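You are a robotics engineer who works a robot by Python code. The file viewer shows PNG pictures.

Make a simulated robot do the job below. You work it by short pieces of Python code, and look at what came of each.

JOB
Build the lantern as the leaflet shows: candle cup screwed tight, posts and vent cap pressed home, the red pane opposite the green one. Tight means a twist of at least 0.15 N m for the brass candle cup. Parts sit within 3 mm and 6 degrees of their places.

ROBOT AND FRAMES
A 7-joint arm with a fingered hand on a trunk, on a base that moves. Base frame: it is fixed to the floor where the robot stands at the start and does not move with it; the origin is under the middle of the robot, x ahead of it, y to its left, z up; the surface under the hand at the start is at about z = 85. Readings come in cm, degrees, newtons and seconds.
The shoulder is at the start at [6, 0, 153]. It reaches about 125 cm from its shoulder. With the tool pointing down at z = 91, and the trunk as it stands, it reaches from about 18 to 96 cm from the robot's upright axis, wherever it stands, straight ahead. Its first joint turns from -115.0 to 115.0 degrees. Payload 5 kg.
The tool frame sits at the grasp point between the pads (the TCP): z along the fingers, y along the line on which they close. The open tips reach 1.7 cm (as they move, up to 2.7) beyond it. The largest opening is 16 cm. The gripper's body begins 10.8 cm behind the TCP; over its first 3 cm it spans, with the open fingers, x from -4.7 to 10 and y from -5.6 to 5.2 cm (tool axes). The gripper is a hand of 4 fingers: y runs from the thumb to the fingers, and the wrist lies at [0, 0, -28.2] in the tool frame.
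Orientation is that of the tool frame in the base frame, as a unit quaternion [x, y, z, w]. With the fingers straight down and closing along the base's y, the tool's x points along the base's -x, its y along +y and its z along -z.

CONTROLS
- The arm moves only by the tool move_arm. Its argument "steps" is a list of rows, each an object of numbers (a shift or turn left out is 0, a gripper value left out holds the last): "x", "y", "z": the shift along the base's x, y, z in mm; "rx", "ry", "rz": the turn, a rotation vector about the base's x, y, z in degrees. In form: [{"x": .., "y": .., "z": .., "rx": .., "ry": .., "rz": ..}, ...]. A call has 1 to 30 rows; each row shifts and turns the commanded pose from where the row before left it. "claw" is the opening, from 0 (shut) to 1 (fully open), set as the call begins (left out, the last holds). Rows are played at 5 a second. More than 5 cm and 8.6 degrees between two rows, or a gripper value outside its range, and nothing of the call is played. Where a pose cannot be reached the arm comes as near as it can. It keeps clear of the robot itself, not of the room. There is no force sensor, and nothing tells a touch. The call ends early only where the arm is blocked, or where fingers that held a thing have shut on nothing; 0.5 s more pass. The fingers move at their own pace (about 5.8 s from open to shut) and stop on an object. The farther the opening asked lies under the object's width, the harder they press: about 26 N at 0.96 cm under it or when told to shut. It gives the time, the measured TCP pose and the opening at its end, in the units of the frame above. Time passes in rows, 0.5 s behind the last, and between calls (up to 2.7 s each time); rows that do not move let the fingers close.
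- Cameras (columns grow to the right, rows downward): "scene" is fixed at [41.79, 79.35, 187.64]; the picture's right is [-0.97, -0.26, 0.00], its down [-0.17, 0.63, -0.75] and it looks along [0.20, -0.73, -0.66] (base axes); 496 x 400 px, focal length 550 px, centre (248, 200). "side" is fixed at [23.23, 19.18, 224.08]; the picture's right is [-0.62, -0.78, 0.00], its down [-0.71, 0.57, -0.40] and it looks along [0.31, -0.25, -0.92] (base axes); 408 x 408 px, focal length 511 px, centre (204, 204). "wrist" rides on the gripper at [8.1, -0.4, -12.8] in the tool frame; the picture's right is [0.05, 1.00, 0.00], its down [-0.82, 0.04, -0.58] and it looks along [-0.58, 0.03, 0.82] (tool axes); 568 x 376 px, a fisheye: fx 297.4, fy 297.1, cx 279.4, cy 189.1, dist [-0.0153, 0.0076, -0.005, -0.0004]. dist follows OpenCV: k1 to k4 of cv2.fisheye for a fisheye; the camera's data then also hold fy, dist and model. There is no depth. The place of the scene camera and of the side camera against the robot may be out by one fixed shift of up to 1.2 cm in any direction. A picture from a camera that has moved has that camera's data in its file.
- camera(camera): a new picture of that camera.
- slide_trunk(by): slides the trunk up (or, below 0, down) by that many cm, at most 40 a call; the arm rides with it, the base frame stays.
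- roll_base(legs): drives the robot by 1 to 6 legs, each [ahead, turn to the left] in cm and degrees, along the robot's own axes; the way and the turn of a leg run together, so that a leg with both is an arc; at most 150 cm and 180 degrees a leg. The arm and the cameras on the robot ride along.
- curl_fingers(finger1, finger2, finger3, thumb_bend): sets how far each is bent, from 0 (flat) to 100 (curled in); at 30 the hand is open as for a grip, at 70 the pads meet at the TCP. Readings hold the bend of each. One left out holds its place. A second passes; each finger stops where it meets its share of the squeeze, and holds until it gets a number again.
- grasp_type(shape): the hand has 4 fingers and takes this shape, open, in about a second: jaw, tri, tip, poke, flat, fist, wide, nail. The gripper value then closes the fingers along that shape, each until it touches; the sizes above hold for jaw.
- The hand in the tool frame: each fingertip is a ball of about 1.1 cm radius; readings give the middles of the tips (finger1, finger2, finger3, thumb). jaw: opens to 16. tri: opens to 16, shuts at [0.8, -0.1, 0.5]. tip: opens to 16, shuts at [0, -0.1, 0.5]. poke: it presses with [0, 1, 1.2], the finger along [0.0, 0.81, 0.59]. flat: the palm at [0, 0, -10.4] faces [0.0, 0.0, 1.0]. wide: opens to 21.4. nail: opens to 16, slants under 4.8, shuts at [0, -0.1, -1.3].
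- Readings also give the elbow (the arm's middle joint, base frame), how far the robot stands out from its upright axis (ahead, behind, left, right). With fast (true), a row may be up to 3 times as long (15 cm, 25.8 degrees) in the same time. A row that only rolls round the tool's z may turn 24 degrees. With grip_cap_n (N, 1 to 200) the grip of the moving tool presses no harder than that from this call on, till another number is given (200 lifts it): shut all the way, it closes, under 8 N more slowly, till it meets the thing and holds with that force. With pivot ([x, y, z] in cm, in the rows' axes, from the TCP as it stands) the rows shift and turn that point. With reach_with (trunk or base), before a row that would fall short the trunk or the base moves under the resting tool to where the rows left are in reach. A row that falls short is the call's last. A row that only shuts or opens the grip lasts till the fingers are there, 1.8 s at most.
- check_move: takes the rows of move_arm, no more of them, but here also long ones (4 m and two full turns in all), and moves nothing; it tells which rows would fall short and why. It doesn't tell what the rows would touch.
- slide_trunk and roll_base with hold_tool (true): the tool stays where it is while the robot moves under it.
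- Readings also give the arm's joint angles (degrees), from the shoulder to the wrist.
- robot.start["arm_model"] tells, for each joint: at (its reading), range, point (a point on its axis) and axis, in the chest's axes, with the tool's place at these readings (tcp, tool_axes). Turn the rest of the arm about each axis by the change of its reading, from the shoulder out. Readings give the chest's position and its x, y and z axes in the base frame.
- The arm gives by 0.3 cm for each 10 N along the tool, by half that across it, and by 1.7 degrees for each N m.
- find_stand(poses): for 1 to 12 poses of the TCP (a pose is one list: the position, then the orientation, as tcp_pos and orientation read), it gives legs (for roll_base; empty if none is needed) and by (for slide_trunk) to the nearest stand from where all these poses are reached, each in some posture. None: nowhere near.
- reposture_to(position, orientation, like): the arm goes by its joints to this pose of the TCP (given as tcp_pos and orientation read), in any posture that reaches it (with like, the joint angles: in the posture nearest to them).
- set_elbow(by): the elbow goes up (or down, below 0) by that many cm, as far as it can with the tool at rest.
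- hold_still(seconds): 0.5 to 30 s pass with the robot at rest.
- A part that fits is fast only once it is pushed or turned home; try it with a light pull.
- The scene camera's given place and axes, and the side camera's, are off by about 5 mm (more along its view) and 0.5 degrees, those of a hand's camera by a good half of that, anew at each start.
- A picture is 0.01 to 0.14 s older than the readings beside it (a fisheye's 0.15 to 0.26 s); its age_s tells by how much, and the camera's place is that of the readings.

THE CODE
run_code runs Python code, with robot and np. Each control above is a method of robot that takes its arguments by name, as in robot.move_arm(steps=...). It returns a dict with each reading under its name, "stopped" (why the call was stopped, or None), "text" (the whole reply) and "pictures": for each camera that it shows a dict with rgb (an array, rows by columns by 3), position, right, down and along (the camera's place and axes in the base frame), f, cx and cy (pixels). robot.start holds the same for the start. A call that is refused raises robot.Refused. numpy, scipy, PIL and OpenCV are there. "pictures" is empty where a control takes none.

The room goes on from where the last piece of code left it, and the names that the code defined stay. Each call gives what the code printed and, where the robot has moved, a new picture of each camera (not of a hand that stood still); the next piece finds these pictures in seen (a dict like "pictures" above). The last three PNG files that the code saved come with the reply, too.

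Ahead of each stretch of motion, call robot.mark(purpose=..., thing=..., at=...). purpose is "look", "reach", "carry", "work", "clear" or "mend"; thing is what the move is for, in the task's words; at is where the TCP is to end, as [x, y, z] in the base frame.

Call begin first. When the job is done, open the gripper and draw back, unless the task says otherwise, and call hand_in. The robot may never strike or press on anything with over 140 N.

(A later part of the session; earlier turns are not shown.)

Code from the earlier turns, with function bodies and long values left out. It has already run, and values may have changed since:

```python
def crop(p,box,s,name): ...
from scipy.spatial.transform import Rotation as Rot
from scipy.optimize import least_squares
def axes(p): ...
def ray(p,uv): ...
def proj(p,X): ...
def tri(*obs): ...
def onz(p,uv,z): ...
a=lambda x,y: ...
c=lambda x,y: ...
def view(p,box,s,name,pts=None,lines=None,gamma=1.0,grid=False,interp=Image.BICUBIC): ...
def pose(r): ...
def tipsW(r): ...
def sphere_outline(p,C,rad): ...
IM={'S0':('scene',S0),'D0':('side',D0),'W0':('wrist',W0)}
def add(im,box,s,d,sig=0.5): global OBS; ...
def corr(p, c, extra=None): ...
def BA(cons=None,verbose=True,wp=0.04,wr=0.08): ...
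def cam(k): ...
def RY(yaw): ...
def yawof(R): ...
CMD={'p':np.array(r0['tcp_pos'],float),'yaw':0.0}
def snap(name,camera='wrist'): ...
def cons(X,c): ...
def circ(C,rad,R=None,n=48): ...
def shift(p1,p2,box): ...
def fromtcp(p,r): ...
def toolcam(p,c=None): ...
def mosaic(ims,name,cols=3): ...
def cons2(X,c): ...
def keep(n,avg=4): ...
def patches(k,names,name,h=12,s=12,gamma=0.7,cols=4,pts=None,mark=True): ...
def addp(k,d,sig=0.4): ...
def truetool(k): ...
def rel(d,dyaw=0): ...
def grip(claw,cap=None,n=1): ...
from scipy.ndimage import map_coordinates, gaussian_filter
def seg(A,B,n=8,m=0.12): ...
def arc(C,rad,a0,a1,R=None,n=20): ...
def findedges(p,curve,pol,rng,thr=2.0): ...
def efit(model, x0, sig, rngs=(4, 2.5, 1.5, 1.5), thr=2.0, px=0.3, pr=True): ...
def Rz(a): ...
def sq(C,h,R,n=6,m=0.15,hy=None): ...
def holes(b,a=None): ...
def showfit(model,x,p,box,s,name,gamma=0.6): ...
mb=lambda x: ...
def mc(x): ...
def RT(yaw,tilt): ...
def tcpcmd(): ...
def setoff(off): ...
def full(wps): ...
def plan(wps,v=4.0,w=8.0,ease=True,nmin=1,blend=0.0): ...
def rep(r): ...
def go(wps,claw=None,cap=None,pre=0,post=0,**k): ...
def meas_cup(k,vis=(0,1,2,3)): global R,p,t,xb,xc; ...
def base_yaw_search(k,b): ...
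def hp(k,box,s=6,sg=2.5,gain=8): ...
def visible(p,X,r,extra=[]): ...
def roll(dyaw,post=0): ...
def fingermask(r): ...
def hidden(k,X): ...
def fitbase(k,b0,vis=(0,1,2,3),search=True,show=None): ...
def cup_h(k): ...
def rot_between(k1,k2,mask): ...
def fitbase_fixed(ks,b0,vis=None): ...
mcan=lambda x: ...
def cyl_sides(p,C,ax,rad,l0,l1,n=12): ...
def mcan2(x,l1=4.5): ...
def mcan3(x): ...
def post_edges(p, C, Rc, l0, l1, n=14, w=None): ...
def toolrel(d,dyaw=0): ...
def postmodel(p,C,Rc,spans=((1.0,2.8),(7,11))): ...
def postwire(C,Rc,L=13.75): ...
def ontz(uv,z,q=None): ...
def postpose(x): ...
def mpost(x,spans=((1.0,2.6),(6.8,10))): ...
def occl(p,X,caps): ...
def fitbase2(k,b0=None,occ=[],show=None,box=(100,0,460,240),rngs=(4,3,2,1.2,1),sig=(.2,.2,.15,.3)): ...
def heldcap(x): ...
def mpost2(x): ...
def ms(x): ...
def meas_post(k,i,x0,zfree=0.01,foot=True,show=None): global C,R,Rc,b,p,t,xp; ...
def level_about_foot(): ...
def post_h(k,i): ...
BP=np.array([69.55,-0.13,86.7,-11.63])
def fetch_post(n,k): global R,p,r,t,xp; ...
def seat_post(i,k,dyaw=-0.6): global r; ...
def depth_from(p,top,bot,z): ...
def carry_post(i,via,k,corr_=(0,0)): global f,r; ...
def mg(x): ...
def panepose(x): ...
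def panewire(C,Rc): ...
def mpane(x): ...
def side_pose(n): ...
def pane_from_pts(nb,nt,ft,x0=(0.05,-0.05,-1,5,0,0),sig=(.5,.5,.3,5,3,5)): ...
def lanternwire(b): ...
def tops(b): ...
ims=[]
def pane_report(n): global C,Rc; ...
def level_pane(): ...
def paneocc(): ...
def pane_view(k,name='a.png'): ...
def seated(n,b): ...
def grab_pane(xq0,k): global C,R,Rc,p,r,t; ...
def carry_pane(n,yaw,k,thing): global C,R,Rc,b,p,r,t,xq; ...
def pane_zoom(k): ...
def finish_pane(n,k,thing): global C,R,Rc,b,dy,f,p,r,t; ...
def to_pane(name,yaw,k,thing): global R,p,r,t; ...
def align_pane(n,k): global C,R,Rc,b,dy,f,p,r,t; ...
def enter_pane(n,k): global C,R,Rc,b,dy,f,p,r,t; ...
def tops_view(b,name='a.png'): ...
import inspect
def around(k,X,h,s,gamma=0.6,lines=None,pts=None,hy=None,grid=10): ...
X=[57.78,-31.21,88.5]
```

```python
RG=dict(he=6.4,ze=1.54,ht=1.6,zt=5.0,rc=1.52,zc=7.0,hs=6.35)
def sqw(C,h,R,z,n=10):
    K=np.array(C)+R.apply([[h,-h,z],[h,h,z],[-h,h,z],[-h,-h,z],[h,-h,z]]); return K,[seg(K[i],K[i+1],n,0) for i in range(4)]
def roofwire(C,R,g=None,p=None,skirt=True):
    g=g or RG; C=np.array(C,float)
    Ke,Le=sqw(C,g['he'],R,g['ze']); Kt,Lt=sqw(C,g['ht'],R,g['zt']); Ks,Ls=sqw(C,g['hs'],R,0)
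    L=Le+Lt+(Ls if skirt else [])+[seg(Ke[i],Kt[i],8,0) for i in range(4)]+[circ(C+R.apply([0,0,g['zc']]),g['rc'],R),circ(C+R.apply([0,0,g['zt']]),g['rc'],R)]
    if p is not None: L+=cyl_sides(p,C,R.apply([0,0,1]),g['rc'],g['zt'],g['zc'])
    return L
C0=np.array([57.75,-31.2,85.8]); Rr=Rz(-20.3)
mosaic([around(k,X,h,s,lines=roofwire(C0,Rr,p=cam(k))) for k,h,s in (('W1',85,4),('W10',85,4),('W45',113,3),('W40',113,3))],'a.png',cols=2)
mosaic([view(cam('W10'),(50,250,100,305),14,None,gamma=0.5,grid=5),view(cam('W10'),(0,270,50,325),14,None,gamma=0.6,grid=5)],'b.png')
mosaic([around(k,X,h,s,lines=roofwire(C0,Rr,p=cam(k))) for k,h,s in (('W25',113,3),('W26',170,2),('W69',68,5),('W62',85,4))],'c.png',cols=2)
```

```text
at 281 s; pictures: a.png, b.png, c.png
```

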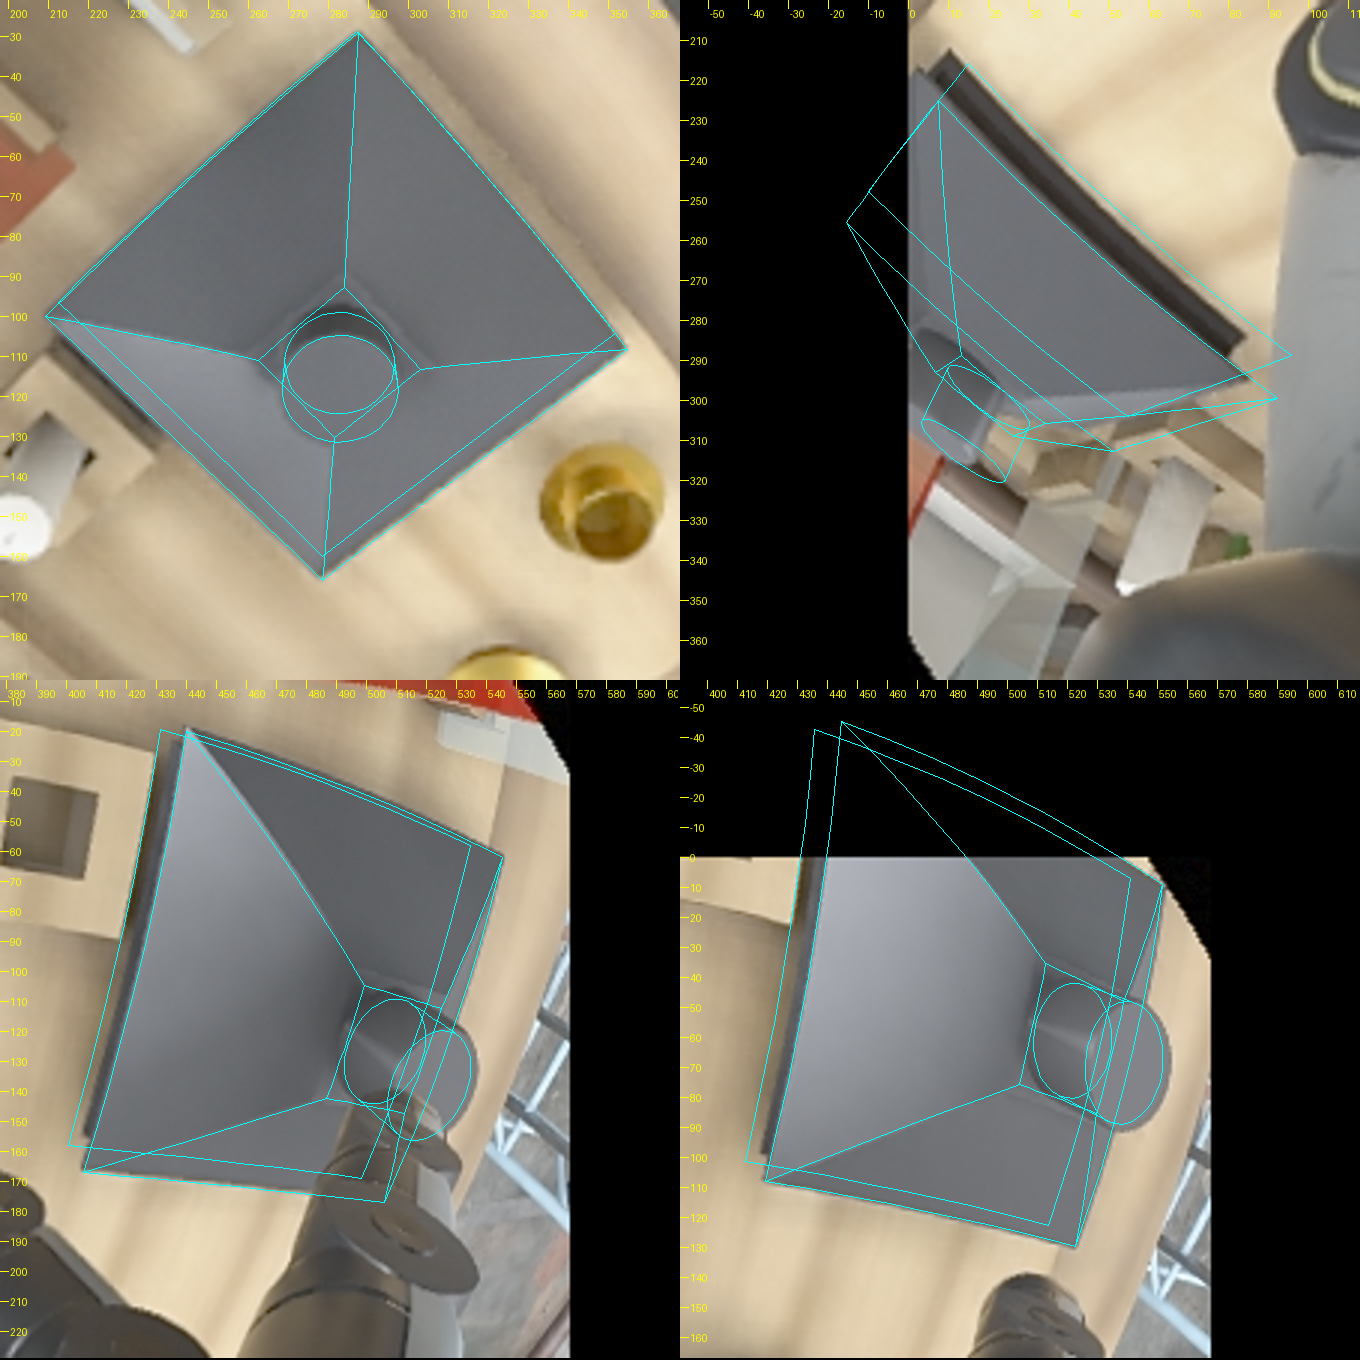

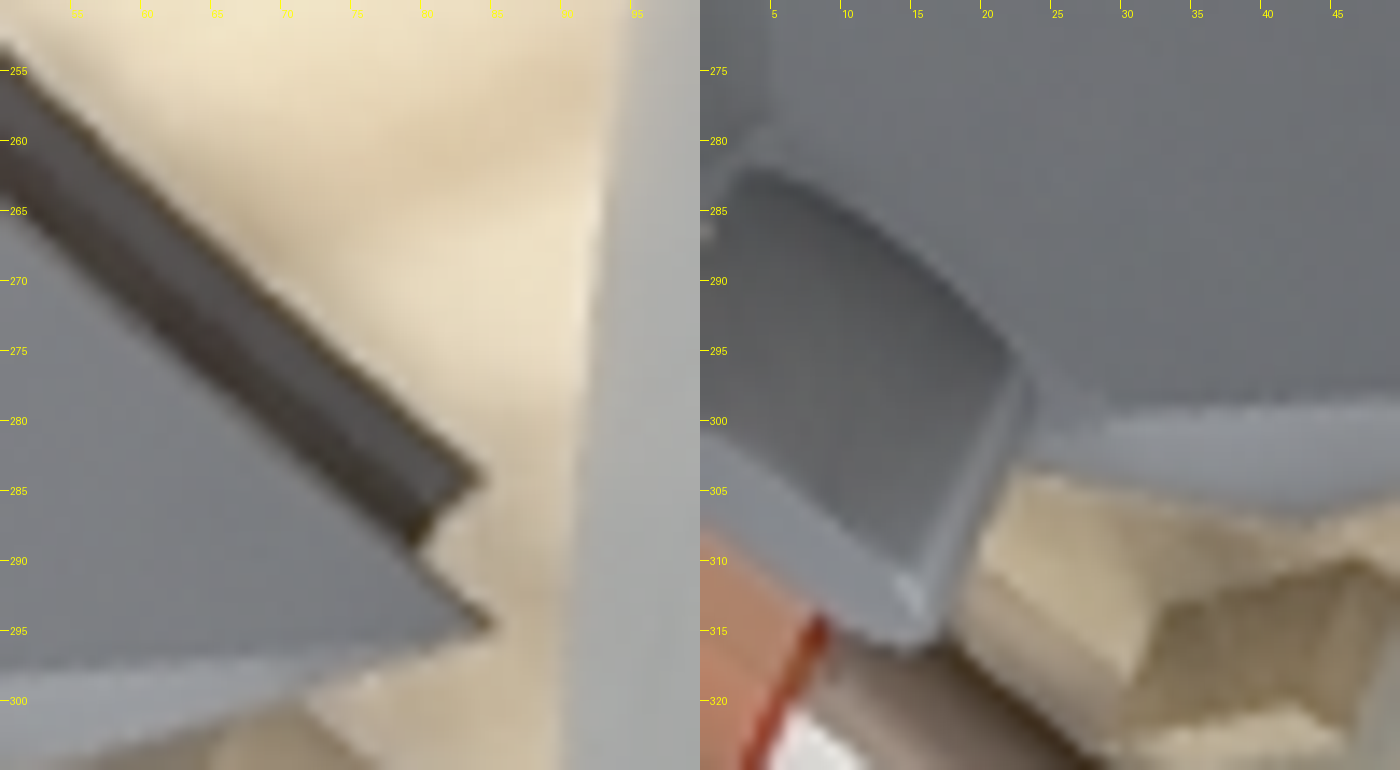

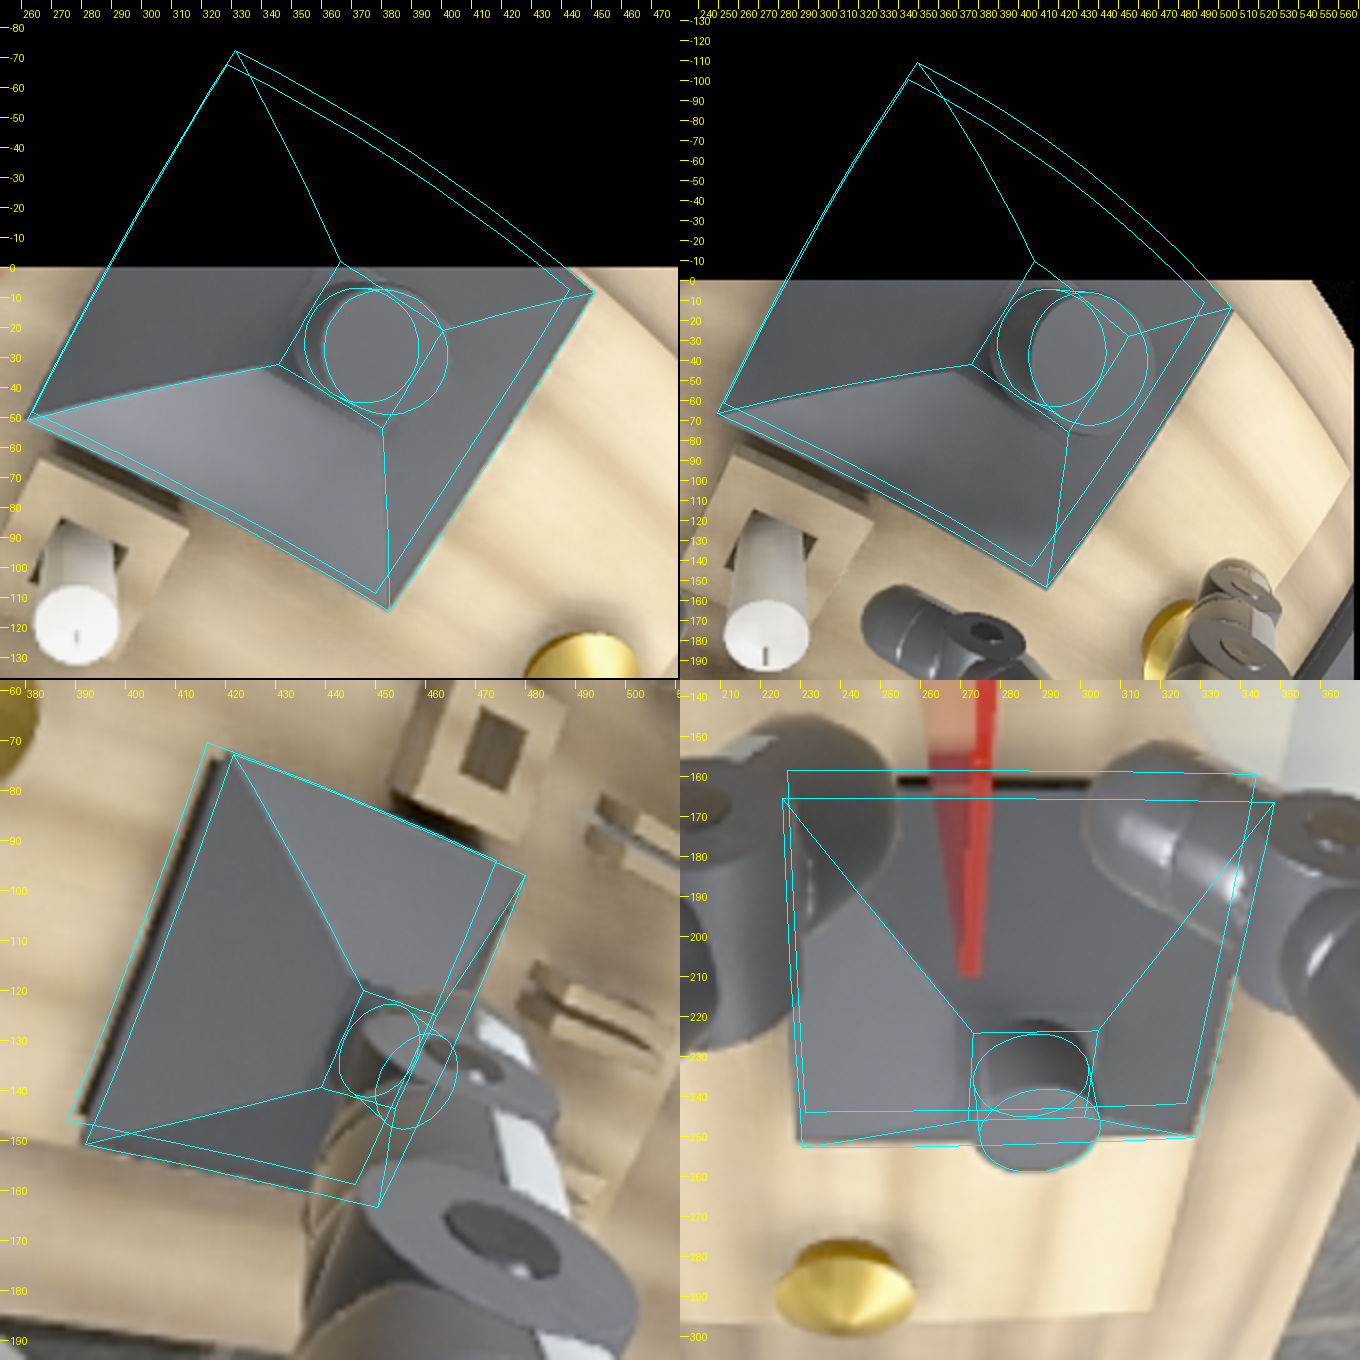

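```python
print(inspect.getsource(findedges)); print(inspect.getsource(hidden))
Ke,_=sqw(C0,6.4,Rr,1.54); print(Ke); print(proj(cam('W10'),Ke[:4]))
def rotcam(p,rv,dp=(0,0,0)):
    q=dict(p); Q=Rot.from_rotvec(np.radians(rv))
    for a in ('right','down','along'): q[a]=Q.apply(p[a])
    q['position']=np.array(p['position'])+dp; return q
p10=cam('W10')
s_=least_squares(lambda x:(proj(rotcam(p10,x),Ke[[1,2,0]])-np.array([[85.3,294.7],[2.3,216.8],[43,307.3]])).ravel(),[0,0,0]); print(s_.x,s_.fun)
rv10=s_.x
KS=['W1','W10','W25','W26','W40','W45','W62','W69']
def inimg(p,c):
    u=proj(p,c); return (u[:,0]>3)&(u[:,0]<564)&(u[:,1]>3)&(u[:,1]<372)
def roofcurves(p,C,R,g):
    o=R.inv().apply(p['position']-C); nrm=np.array([(1,0),(0,1),(-1,0),(0,-1)]); az=np.degrees(np.arctan2(o[1],o[0])); L=[]
    E_=sq(C+R.apply([0,0,g['ze']]),g['he'],R,14,0.05); S_=sq(C,g['hs'],R,14,0.05)
    for i in range(4):
        d=o[:2]@nrm[i]
        if (d-g['he'])/o[2]>0.45: L+=[S_[i],E_[i]]
        elif (g['he']-d)/(o[2]-g['ze'])<1.0 and (d-g['he'])/o[2]<0.15: L+=[E_[i]]
    L+=[arc(C+R.apply([0,0,g['zc']]),g['rc'],0,345,R,24)]
    if np.hypot(*o[:2])/(o[2]-7)>0.3: L+=[arc(C+R.apply([0,0,g['zt']]),g['rc'],az-60,az+60,R,10)]
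    return L
names=['he','ze','zt','rc','zc','hs']
g0=dict(RG,hs=6.05,rc=1.6,zc=7.05,zt=4.9)
x0=[g0[n] for n in names]+[*C0[:2],-20.3]+[0]*(6*len(KS)); sig=[.2,.2,.3,.2,.3,.3,.2,.2,1]+[.2,.2,.2,.1,.1,.1]*len(KS)
x0[9+6:9+9]=list(rv10); sig[9+6:9+9]=[1,1,1]
CAMS={k:cam(k) for k in KS}
def mk(x,V=None):
    g=dict(RG,**dict(zip(names,x[:6]))); out=[]
    for j,k in enumerate(KS):
        q=rotcam(CAMS[k],x[9+6*j:12+6*j],x[12+6*j:15+6*j])
        out+=[(q,c,k) for c in roofcurves(q,np.r_[x[6:8],85.8],Rz(x[8]),g)]
    return out
V=[inimg(q,c)&~hidden(k,c) for q,c,k in mk(np.array(x0))]
m=lambda x:[(q,c[v],0) for (q,c,k),v in zip(mk(x),V) if v.sum()>=3]
xr=efit(m,x0,sig,rngs=(2,1.5,1.2,1.2),thr=1.0,pr=False); print(dict(zip(names,xr[:6].round(3))),xr[6:9]); print(xr[9:].reshape(-1,6))
RG.update(dict(zip(names,xr[:6]))); RG['ht']=1.9
ims=[]
for j,(k,h,s) in enumerate((('W1',85,3),('W10',64,4),('W25',100,2.5),('W26',128,2),('W40',100,2.5),('W45',100,2.5),('W62',64,4),('W69',64,4))):
    q=rotcam(CAMS[k],xr[9+6*j:12+6*j],xr[12+6*j:15+6*j]); u,v=np.ravel(proj(q,np.array([57.75,-31.2,87.5])))
    ims.append(view(q,(u-h,v-h,u+h,v+h),s,None,gamma=0.6,lines=roofwire(np.r_[xr[6:8],85.8],Rz(xr[8]),p=q)))
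mosaic(ims,'a.png',cols=3)
```

```text
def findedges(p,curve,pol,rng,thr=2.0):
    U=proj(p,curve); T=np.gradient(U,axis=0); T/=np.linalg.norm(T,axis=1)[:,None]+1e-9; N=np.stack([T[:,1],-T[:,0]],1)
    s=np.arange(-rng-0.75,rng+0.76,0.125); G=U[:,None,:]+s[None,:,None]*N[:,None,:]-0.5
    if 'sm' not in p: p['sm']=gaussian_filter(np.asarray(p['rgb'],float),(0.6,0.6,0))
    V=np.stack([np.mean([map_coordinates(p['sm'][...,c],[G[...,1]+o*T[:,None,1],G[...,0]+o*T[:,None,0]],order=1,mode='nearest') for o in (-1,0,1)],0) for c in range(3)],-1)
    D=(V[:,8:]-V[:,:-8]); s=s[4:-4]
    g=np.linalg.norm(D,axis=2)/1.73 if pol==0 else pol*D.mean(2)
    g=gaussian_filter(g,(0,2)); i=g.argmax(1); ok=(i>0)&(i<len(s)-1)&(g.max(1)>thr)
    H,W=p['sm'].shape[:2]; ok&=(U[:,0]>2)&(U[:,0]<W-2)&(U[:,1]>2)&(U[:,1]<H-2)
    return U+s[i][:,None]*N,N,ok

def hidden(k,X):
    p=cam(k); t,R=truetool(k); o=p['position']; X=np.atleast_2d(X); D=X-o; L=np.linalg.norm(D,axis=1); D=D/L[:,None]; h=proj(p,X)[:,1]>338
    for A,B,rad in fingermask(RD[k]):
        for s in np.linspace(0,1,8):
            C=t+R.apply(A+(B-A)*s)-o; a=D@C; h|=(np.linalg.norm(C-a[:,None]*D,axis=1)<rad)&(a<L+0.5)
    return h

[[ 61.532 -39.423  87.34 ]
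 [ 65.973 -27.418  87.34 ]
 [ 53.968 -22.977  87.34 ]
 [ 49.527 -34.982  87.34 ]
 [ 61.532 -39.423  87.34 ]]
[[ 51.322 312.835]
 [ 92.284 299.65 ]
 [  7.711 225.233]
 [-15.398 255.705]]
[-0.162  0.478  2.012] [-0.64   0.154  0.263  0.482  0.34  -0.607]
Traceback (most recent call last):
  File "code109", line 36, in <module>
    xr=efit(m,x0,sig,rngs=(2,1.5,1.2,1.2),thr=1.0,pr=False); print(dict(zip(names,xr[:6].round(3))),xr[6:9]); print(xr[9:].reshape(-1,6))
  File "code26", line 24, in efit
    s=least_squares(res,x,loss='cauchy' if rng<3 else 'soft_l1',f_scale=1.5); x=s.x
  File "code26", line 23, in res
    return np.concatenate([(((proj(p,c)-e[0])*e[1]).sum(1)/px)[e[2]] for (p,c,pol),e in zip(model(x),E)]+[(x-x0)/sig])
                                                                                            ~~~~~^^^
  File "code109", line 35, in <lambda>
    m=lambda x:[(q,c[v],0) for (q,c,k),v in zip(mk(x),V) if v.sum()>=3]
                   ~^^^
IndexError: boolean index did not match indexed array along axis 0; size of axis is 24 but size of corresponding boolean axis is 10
at 281 s; pictures: none, as the robot has not moved
```

```python
def roofcurves(p,C,R,g,o=None):
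    o=R.inv().apply(p['position']-C) if o is None else o
    nrm=np.array([(1,0),(0,1),(-1,0),(0,-1)]); az=np.degrees(np.arctan2(o[1],o[0])); L=[]
    E_=sq(C+R.apply([0,0,g['ze']]),g['he'],R,14,0.05); S_=sq(C,g['hs'],R,14,0.05)
    for i in range(4):
        d=o[:2]@nrm[i]
        if (d-g['he'])/o[2]>0.45: L+=[S_[i],E_[i]]
        elif (g['he']-d)/(o[2]-g['ze'])<1.2 and (d-g['he'])/o[2]<0.15: L+=[E_[i]]
    L+=[arc(C+R.apply([0,0,g['zc']]),g['rc'],0,345,R,24)]
    if np.hypot(*o[:2])/(o[2]-7)>0.3: L+=[arc(C+R.apply([0,0,g['zt']]),g['rc'],az-60,az+60,R,10)]
    return L
OO={k:Rr.inv().apply(CAMS[k]['position']-C0) for k in KS}
for k in KS:
    if 'sm' not in CAMS[k]: CAMS[k]['sm']=gaussian_filter(np.asarray(CAMS[k]['rgb'],float),(0.6,0.6,0))
def mk(x,V=None):
    g=dict(RG,**dict(zip(names,x[:6]))); out=[]
    for j,k in enumerate(KS):
        q=rotcam(CAMS[k],x[9+6*j:12+6*j],x[12+6*j:15+6*j])
        out+=[(q,c,k) for c in roofcurves(q,np.r_[x[6:8],85.8],Rz(x[8]),g,OO[k])]
    return out
V=[inimg(q,c)&~hidden(k,c) for q,c,k in mk(np.array(x0))]
m=lambda x:[(q,c[v],0) for (q,c,k),v in zip(mk(x),V) if v.sum()>=3]
xr=efit(m,x0,sig,rngs=(2,1.5,1.2),thr=1.0,pr=False); print(dict(zip(names,xr[:6].round(3))),xr[6:9]); print(xr[9:].reshape(-1,6))
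RG.update(dict(zip(names,xr[:6]))); RG['ht']=1.9
ims=[]
for j,(k,h,s) in enumerate((('W1',85,3),('W10',64,4),('W25',100,2.5),('W26',128,2),('W40',100,2.5),('W45',100,2.5),('W62',64,4),('W69',64,4))):
    q=rotcam(CAMS[k],xr[9+6*j:12+6*j],xr[12+6*j:15+6*j]); u,v=np.ravel(proj(q,np.array([57.75,-31.2,87.5])))
    ims.append(view(q,(u-h,v-h,u+h,v+h),s,None,gamma=0.6,lines=roofwire(np.r_[xr[6:8],85.8],Rz(xr[8]),p=q)))
mosaic(ims,'a.png',cols=3)
```

```text
{'he': np.float64(6.498), 'ze': np.float64(1.334), 'zt': np.float64(4.506), 'rc': np.float64(1.603), 'zc': np.float64(7.04), 'hs': np.float64(6.152)} [ 57.775 -31.148 -20.46 ]
[[ 0.102 -0.073  0.095 -0.06  -0.011  0.018]
 [ 0.262  0.051  1.88  -0.041 -0.104  0.052]
 [-0.007 -0.004 -0.045  0.024  0.068  0.006]
 [-0.01  -0.086 -0.01  -0.098 -0.042 -0.096]
 [ 0.036 -0.289 -0.001  0.066 -0.036 -0.02 ]
 [-0.024 -0.283  0.021  0.051  0.074 -0.005]
 [-0.022  0.109  0.021 -0.023  0.083  0.069]
 [ 0.088 -0.033  0.016  0.058 -0.041  0.034]]
at 281 s; pictures: a.png
```

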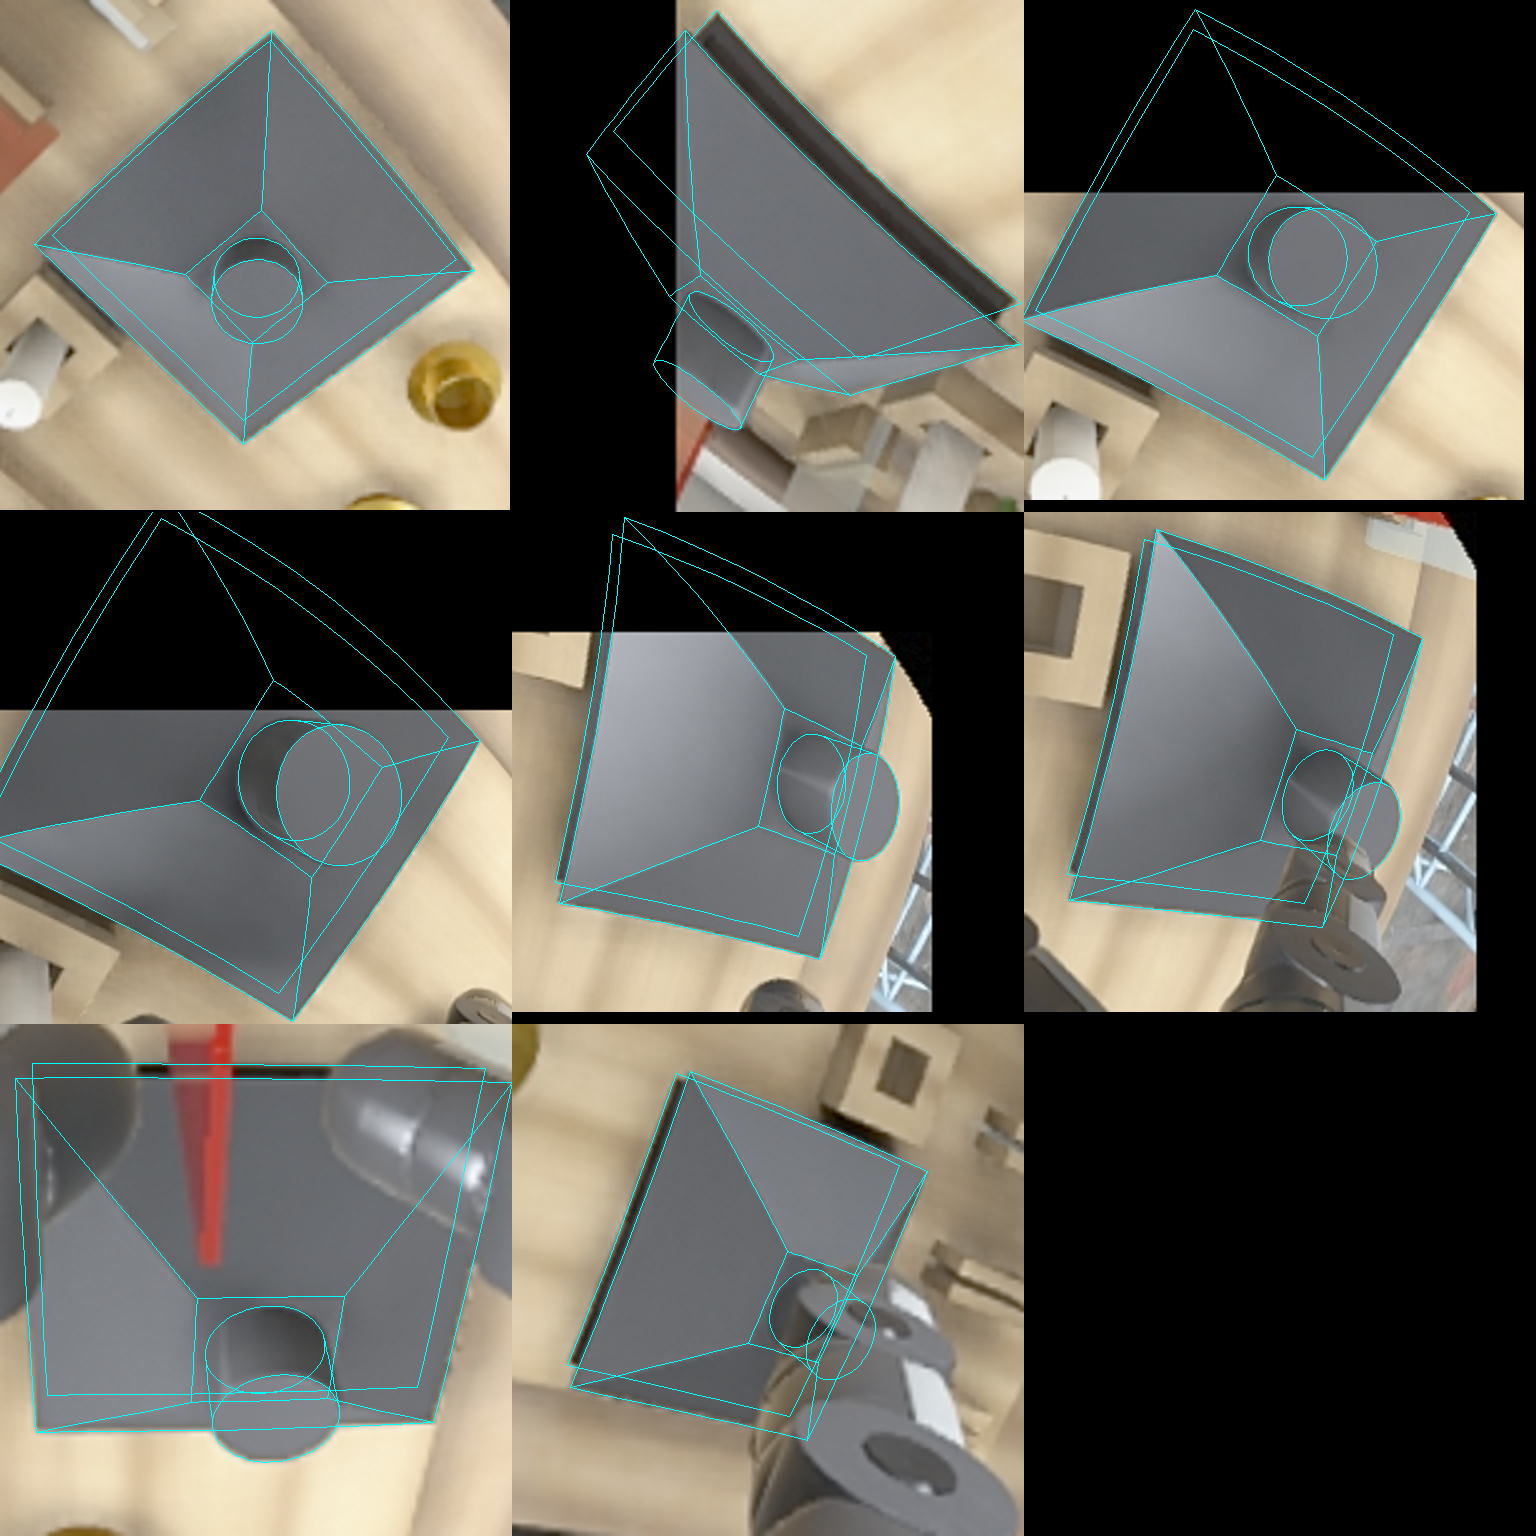

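```python
setoff([0,0,0]); p0=CMD['p'].copy(); print(p0)
RC=np.r_[xr[6:8],85.8]; RYAW=xr[8]
robot.mark(purpose='reach',thing='roof',at=[RC[0],RC[1],92.3])
r=go([[p0[0],p0[1],105.5,CMD['yaw'],-3,0],[RC[0]-0.12+2,RC[1]+0.1+6,104.0,RYAW,0,0],[RC[0]-0.12,RC[1]+0.1,100.0,RYAW,0,0],[RC[0]-0.12,RC[1]+0.1,95.2,RYAW,0,0]],claw=0.33,blend=3,post=2)
p=keep(79); t,R=truetool('W79')
def roofpose(x): return np.array(x[:3]),Rot.from_rotvec(np.radians([x[4],x[5],0]))*Rz(x[3])
def fitroof(k,x0,sig=(.3,.3,.15,.5,.1,.1),rngs=(5,3,2,1.2),show='a.png',thr=1.5):
    p=cam(k); x0=np.array(x0,float); C,Rr=roofpose(x0); o=Rr.inv().apply(p['position']-C)
    V=[inimg(p,c)&~hidden(k,c) for c in roofcurves(p,C,Rr,RG,o)]
    m=lambda x:[(p,c[v],0) for c,v in zip(roofcurves(p,*roofpose(x),RG,o),V) if v.sum()>=3]
    x=efit(m,x0,sig,rngs=rngs,thr=thr)
    if show: view(p,(130,20,430,280),4.5,show,gamma=0.6,grid=10,lines=roofwire(*roofpose(x),p=p,skirt=False),pts=[u for e in efit.E for u in e[0][e[2]]])
    return x
xf=fitroof('W79',[*RC,RYAW,0,0]); print('chimney in tool',R.inv().apply(xf[:3]+[0,0,6]-t),'rel',xf[:3]-t)
```

```text
[70.17   5.141 97.861]
t=285.4 tcp [ 57.68 -31.17  94.98] err [ 0.025 -0.122 -0.22 ] yawcmd -20.46 roterr [-0.266 -0.185  0.424] gap 5.24 stopped None
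   tips [[2.99, 12.43, -1.54], [0.01, 3.64, 0.7], [-3.08, 12.46, -1.48], [-0.03, -3.85, 0.41]] j [37.0, 68.6, 6.6, 101.2, -30.5, 11.8, -74.6]
stated-cam minus tcp-cam [0.007 0.203 0.046]
fit [ 57.725 -31.165  85.836 -20.569  -0.114  -0.112] sd [0.007 0.006 0.013 0.083 0.079 0.072] n 75 medpx 0.16
chimney in tool [-0.029  0.023  3.143] rel [ 0.045 -0.    -9.143]
at 285 s; pictures: scene, wrist, side, a.png
```

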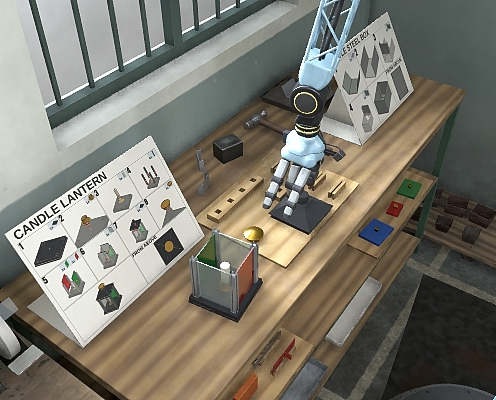

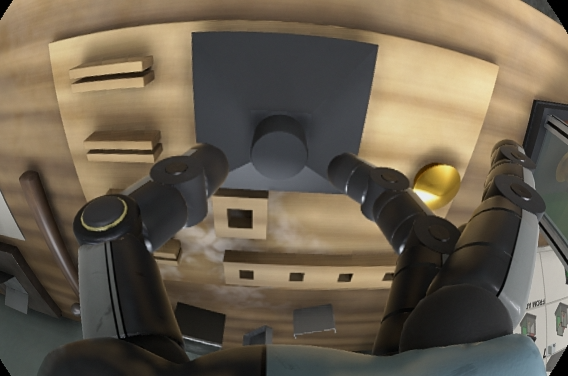

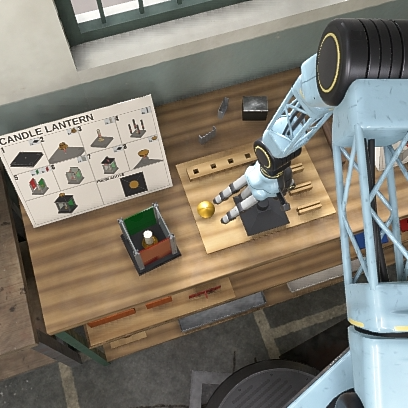

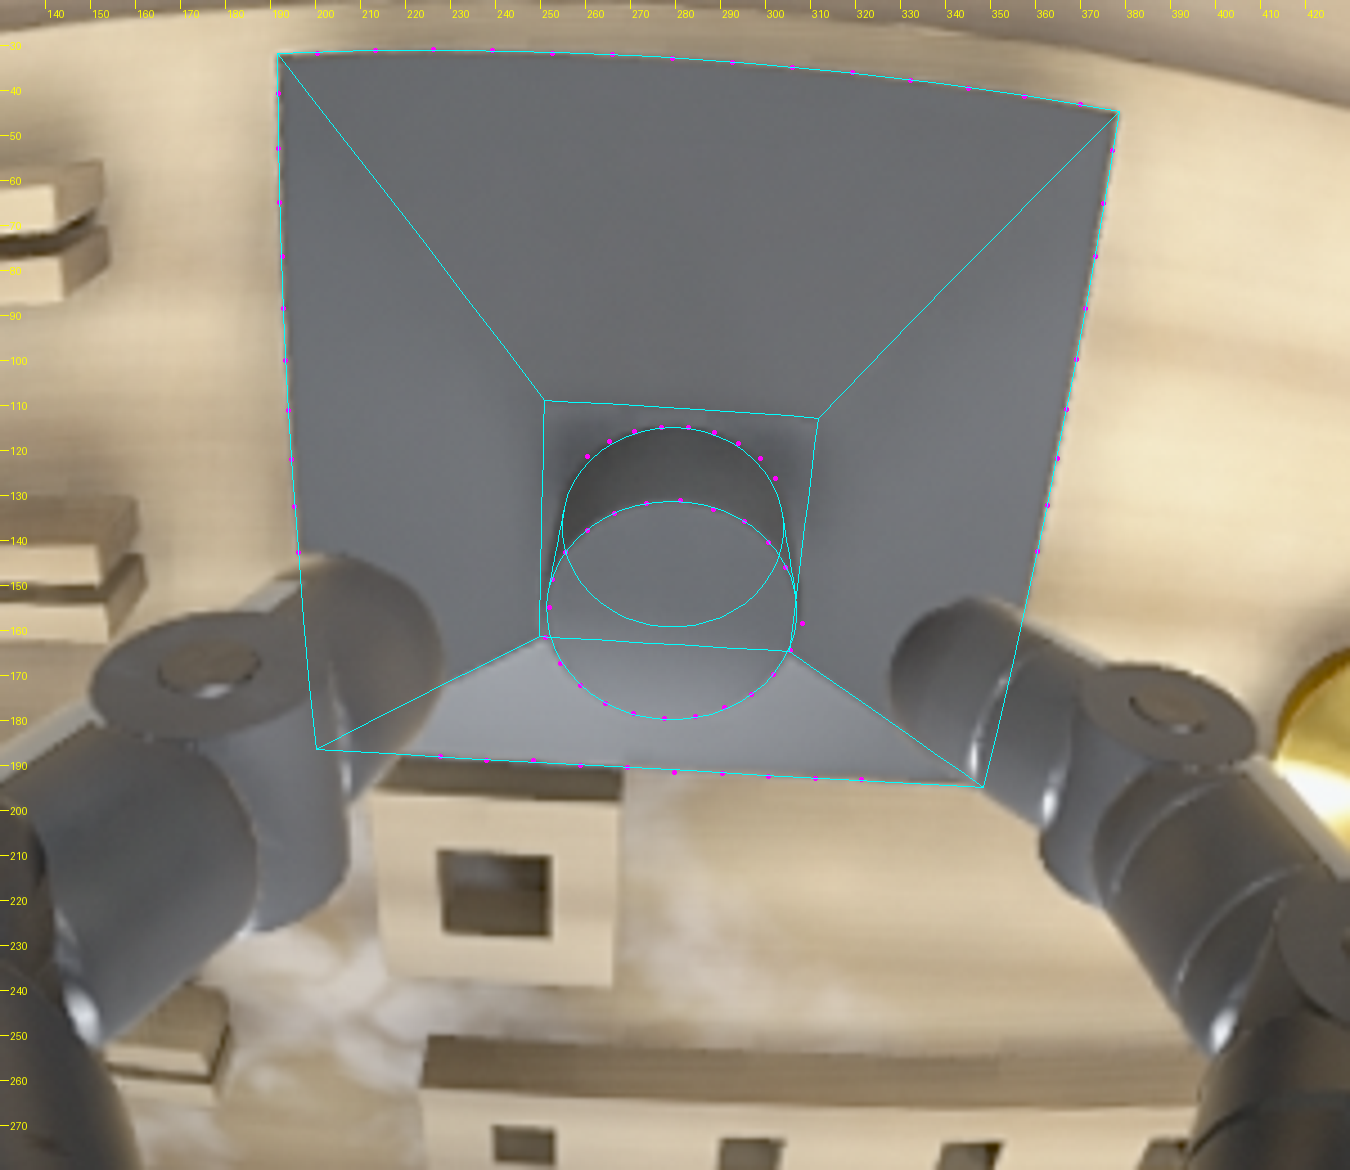

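```python
r=go(toolrel((-0.03,0.04,2.75),-0.2),v=1.5,claw=0.27)
r=grip(0.0,15,n=2)
p=keep(80); t,R=truetool('W80')
xf=fitroof('W80',xf,sig=(.3,.3,.3,2,2,2)); C,Rr=roofpose(xf); print('chimney in tool',R.inv().apply(C+Rr.apply([0,0,6])-t),'axis',np.degrees(R.inv().apply(Rr.apply([0,0,-1]))[:2]),'yaw',xf[3]-yawof(R))
```

```text
t=286.6 tcp [ 57.68 -31.26  92.14] err [-0.017 -0.239 -0.31 ] yawcmd -20.66 roterr [-0.246 -0.072  0.152] gap 4.22 stopped None
   tips [[2.97, 12.04, -0.97], [0.05, 2.95, 0.68], [-3.0, 11.87, -0.97], [0.01, -3.3, 0.31]] j [36.4, 71.7, 5.9, 98.9, -30.5, 10.9, -74.0]
t=288.3 tcp [ 57.69 -31.25  92.12] err [-0.007 -0.229 -0.33 ] yawcmd -20.66 roterr [-0.246 -0.072  0.152] gap 3.01 stopped None
   tips [[3.06, 10.78, -0.15], [0.1, 2.32, 0.67], [-2.96, 10.75, -0.14], [0.06, -2.76, 0.24]] j [36.4, 71.7, 5.9, 98.9, -30.5, 10.9, -74.0]
stated-cam minus tcp-cam [0.002 0.154 0.09 ]
fit [ 57.607 -31.355  85.829 -20.351  -0.082  -0.063] sd [0.007 0.006 0.01  0.084 0.061 0.064] n 72 medpx 0.08
chimney in tool [ 0.067 -0.125  0.301] axis [0.135 0.108] yaw 0.1949163032721124
at 288 s; pictures: scene, wrist, side, a.png
```

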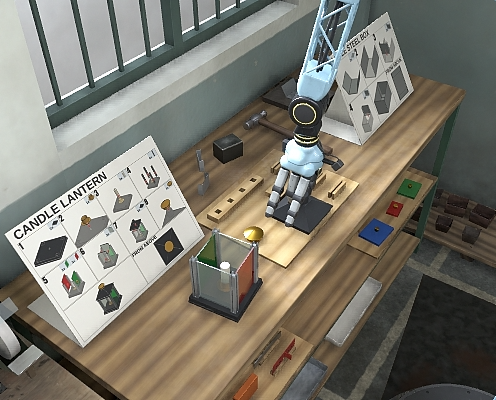

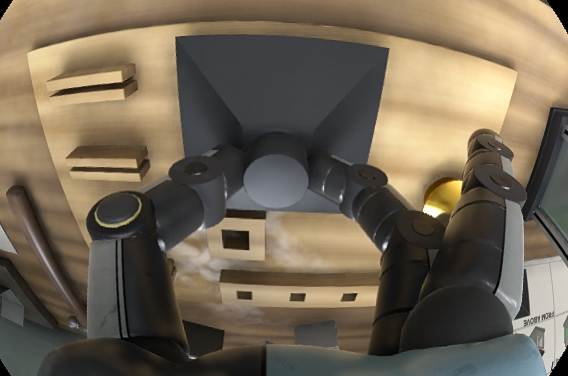

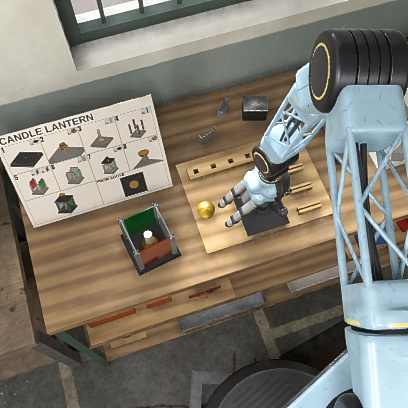

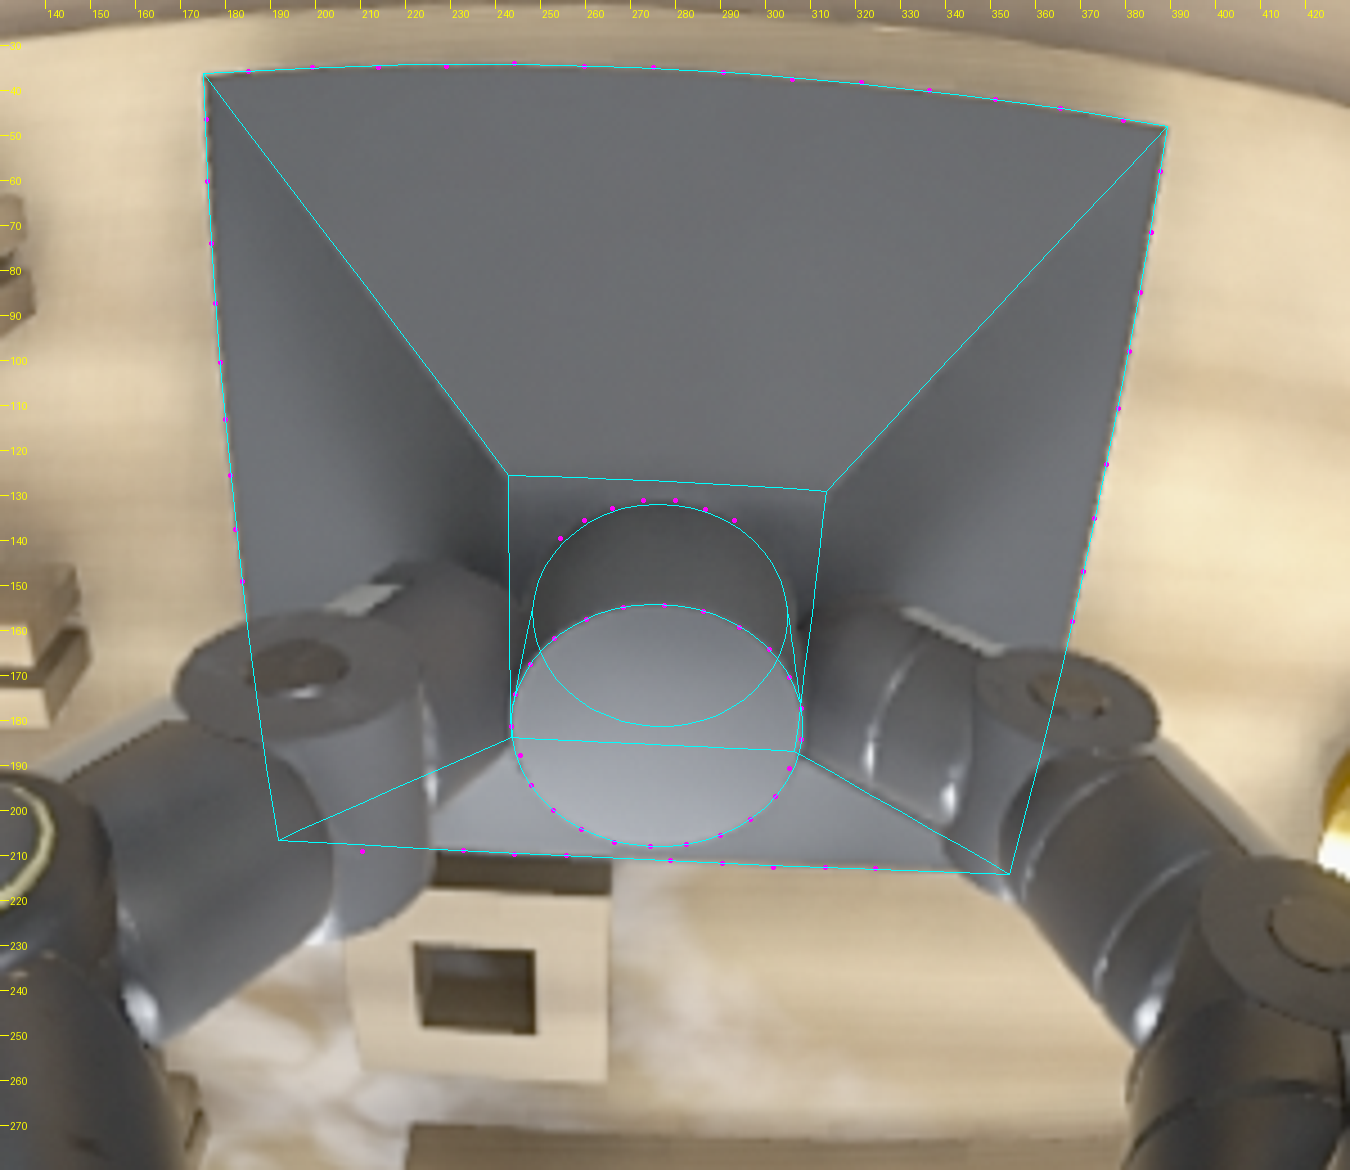

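```python
def roof_in_tool():
    global RQ
    C,Rr=roofpose(xf); RQ=(R.inv().apply(C-t),R.inv()*Rr); print('roof in tool',RQ[0],'axis',np.degrees(RQ[1].apply([0,0,-1])[:2]),'dyaw',xf[3]-yawof(R))
def roof_pred():
    C=t+R.apply(RQ[0]); Rr=R*RQ[1]; z=Rr.apply([0,0,1]); rv=np.cross([0,0,1],z); Q=Rot.from_rotvec(rv).inv()*Rr; xx=Q.apply([1,0,0])
    return [*C,np.degrees(np.arctan2(xx[1],xx[0])),*np.degrees(rv[:2])]
roof_in_tool(); setoff(RQ[0]); p0=CMD['p'].copy(); print(p0)
robot.mark(purpose='carry',thing='roof',at=[BP[0],BP[1],104.3])
r=go([[p0[0],p0[1],91,CMD['yaw']],[61.5,-21,103.5,-17],[BP[0]-0.13,BP[1]+0.15,103.5,-11.9],[BP[0]-0.13,BP[1]+0.15,101.6,-11.9]],v=3.0,blend=4,post=3)
p=keep(81); t,R=truetool('W81')
xf=fitroof('W81',roof_pred(),sig=(.5,.5,.3,3,4,4),rngs=(8,5,3,2,1.2)); roof_in_tool()
```

```text
roof in tool [ 0.081 -0.114  6.301] axis [0.135 0.108] dyaw 0.1949163032721124
[ 57.581 -31.099  86.149]
t=292.9 tcp [ 69.57   0.05 107.82] err [ 0.047 -0.065 -0.081] yawcmd -11.90 roterr [-0.342  0.036 -0.16 ] gap 3.0 stopped None
   tips [[2.98, 10.29, 0.19], [0.1, 2.32, 0.67], [-3.0, 10.15, 0.17], [0.06, -2.76, 0.24]] j [8.5, 56.2, 10.0, 104.1, -22.8, 21.6, -59.7]
stated-cam minus tcp-cam [-0.016  0.104 -0.018]
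fit [ 69.495  -0.077 101.524 -11.753  -0.354   0.078] sd [0.007 0.006 0.011 0.079 0.062 0.064] n 66 medpx 0.13
roof in tool [ 0.075 -0.127  6.307] axis [ 0.111 -0.068] dyaw 0.24593619439717962
at 293 s; pictures: scene, wrist, side, a.png
```

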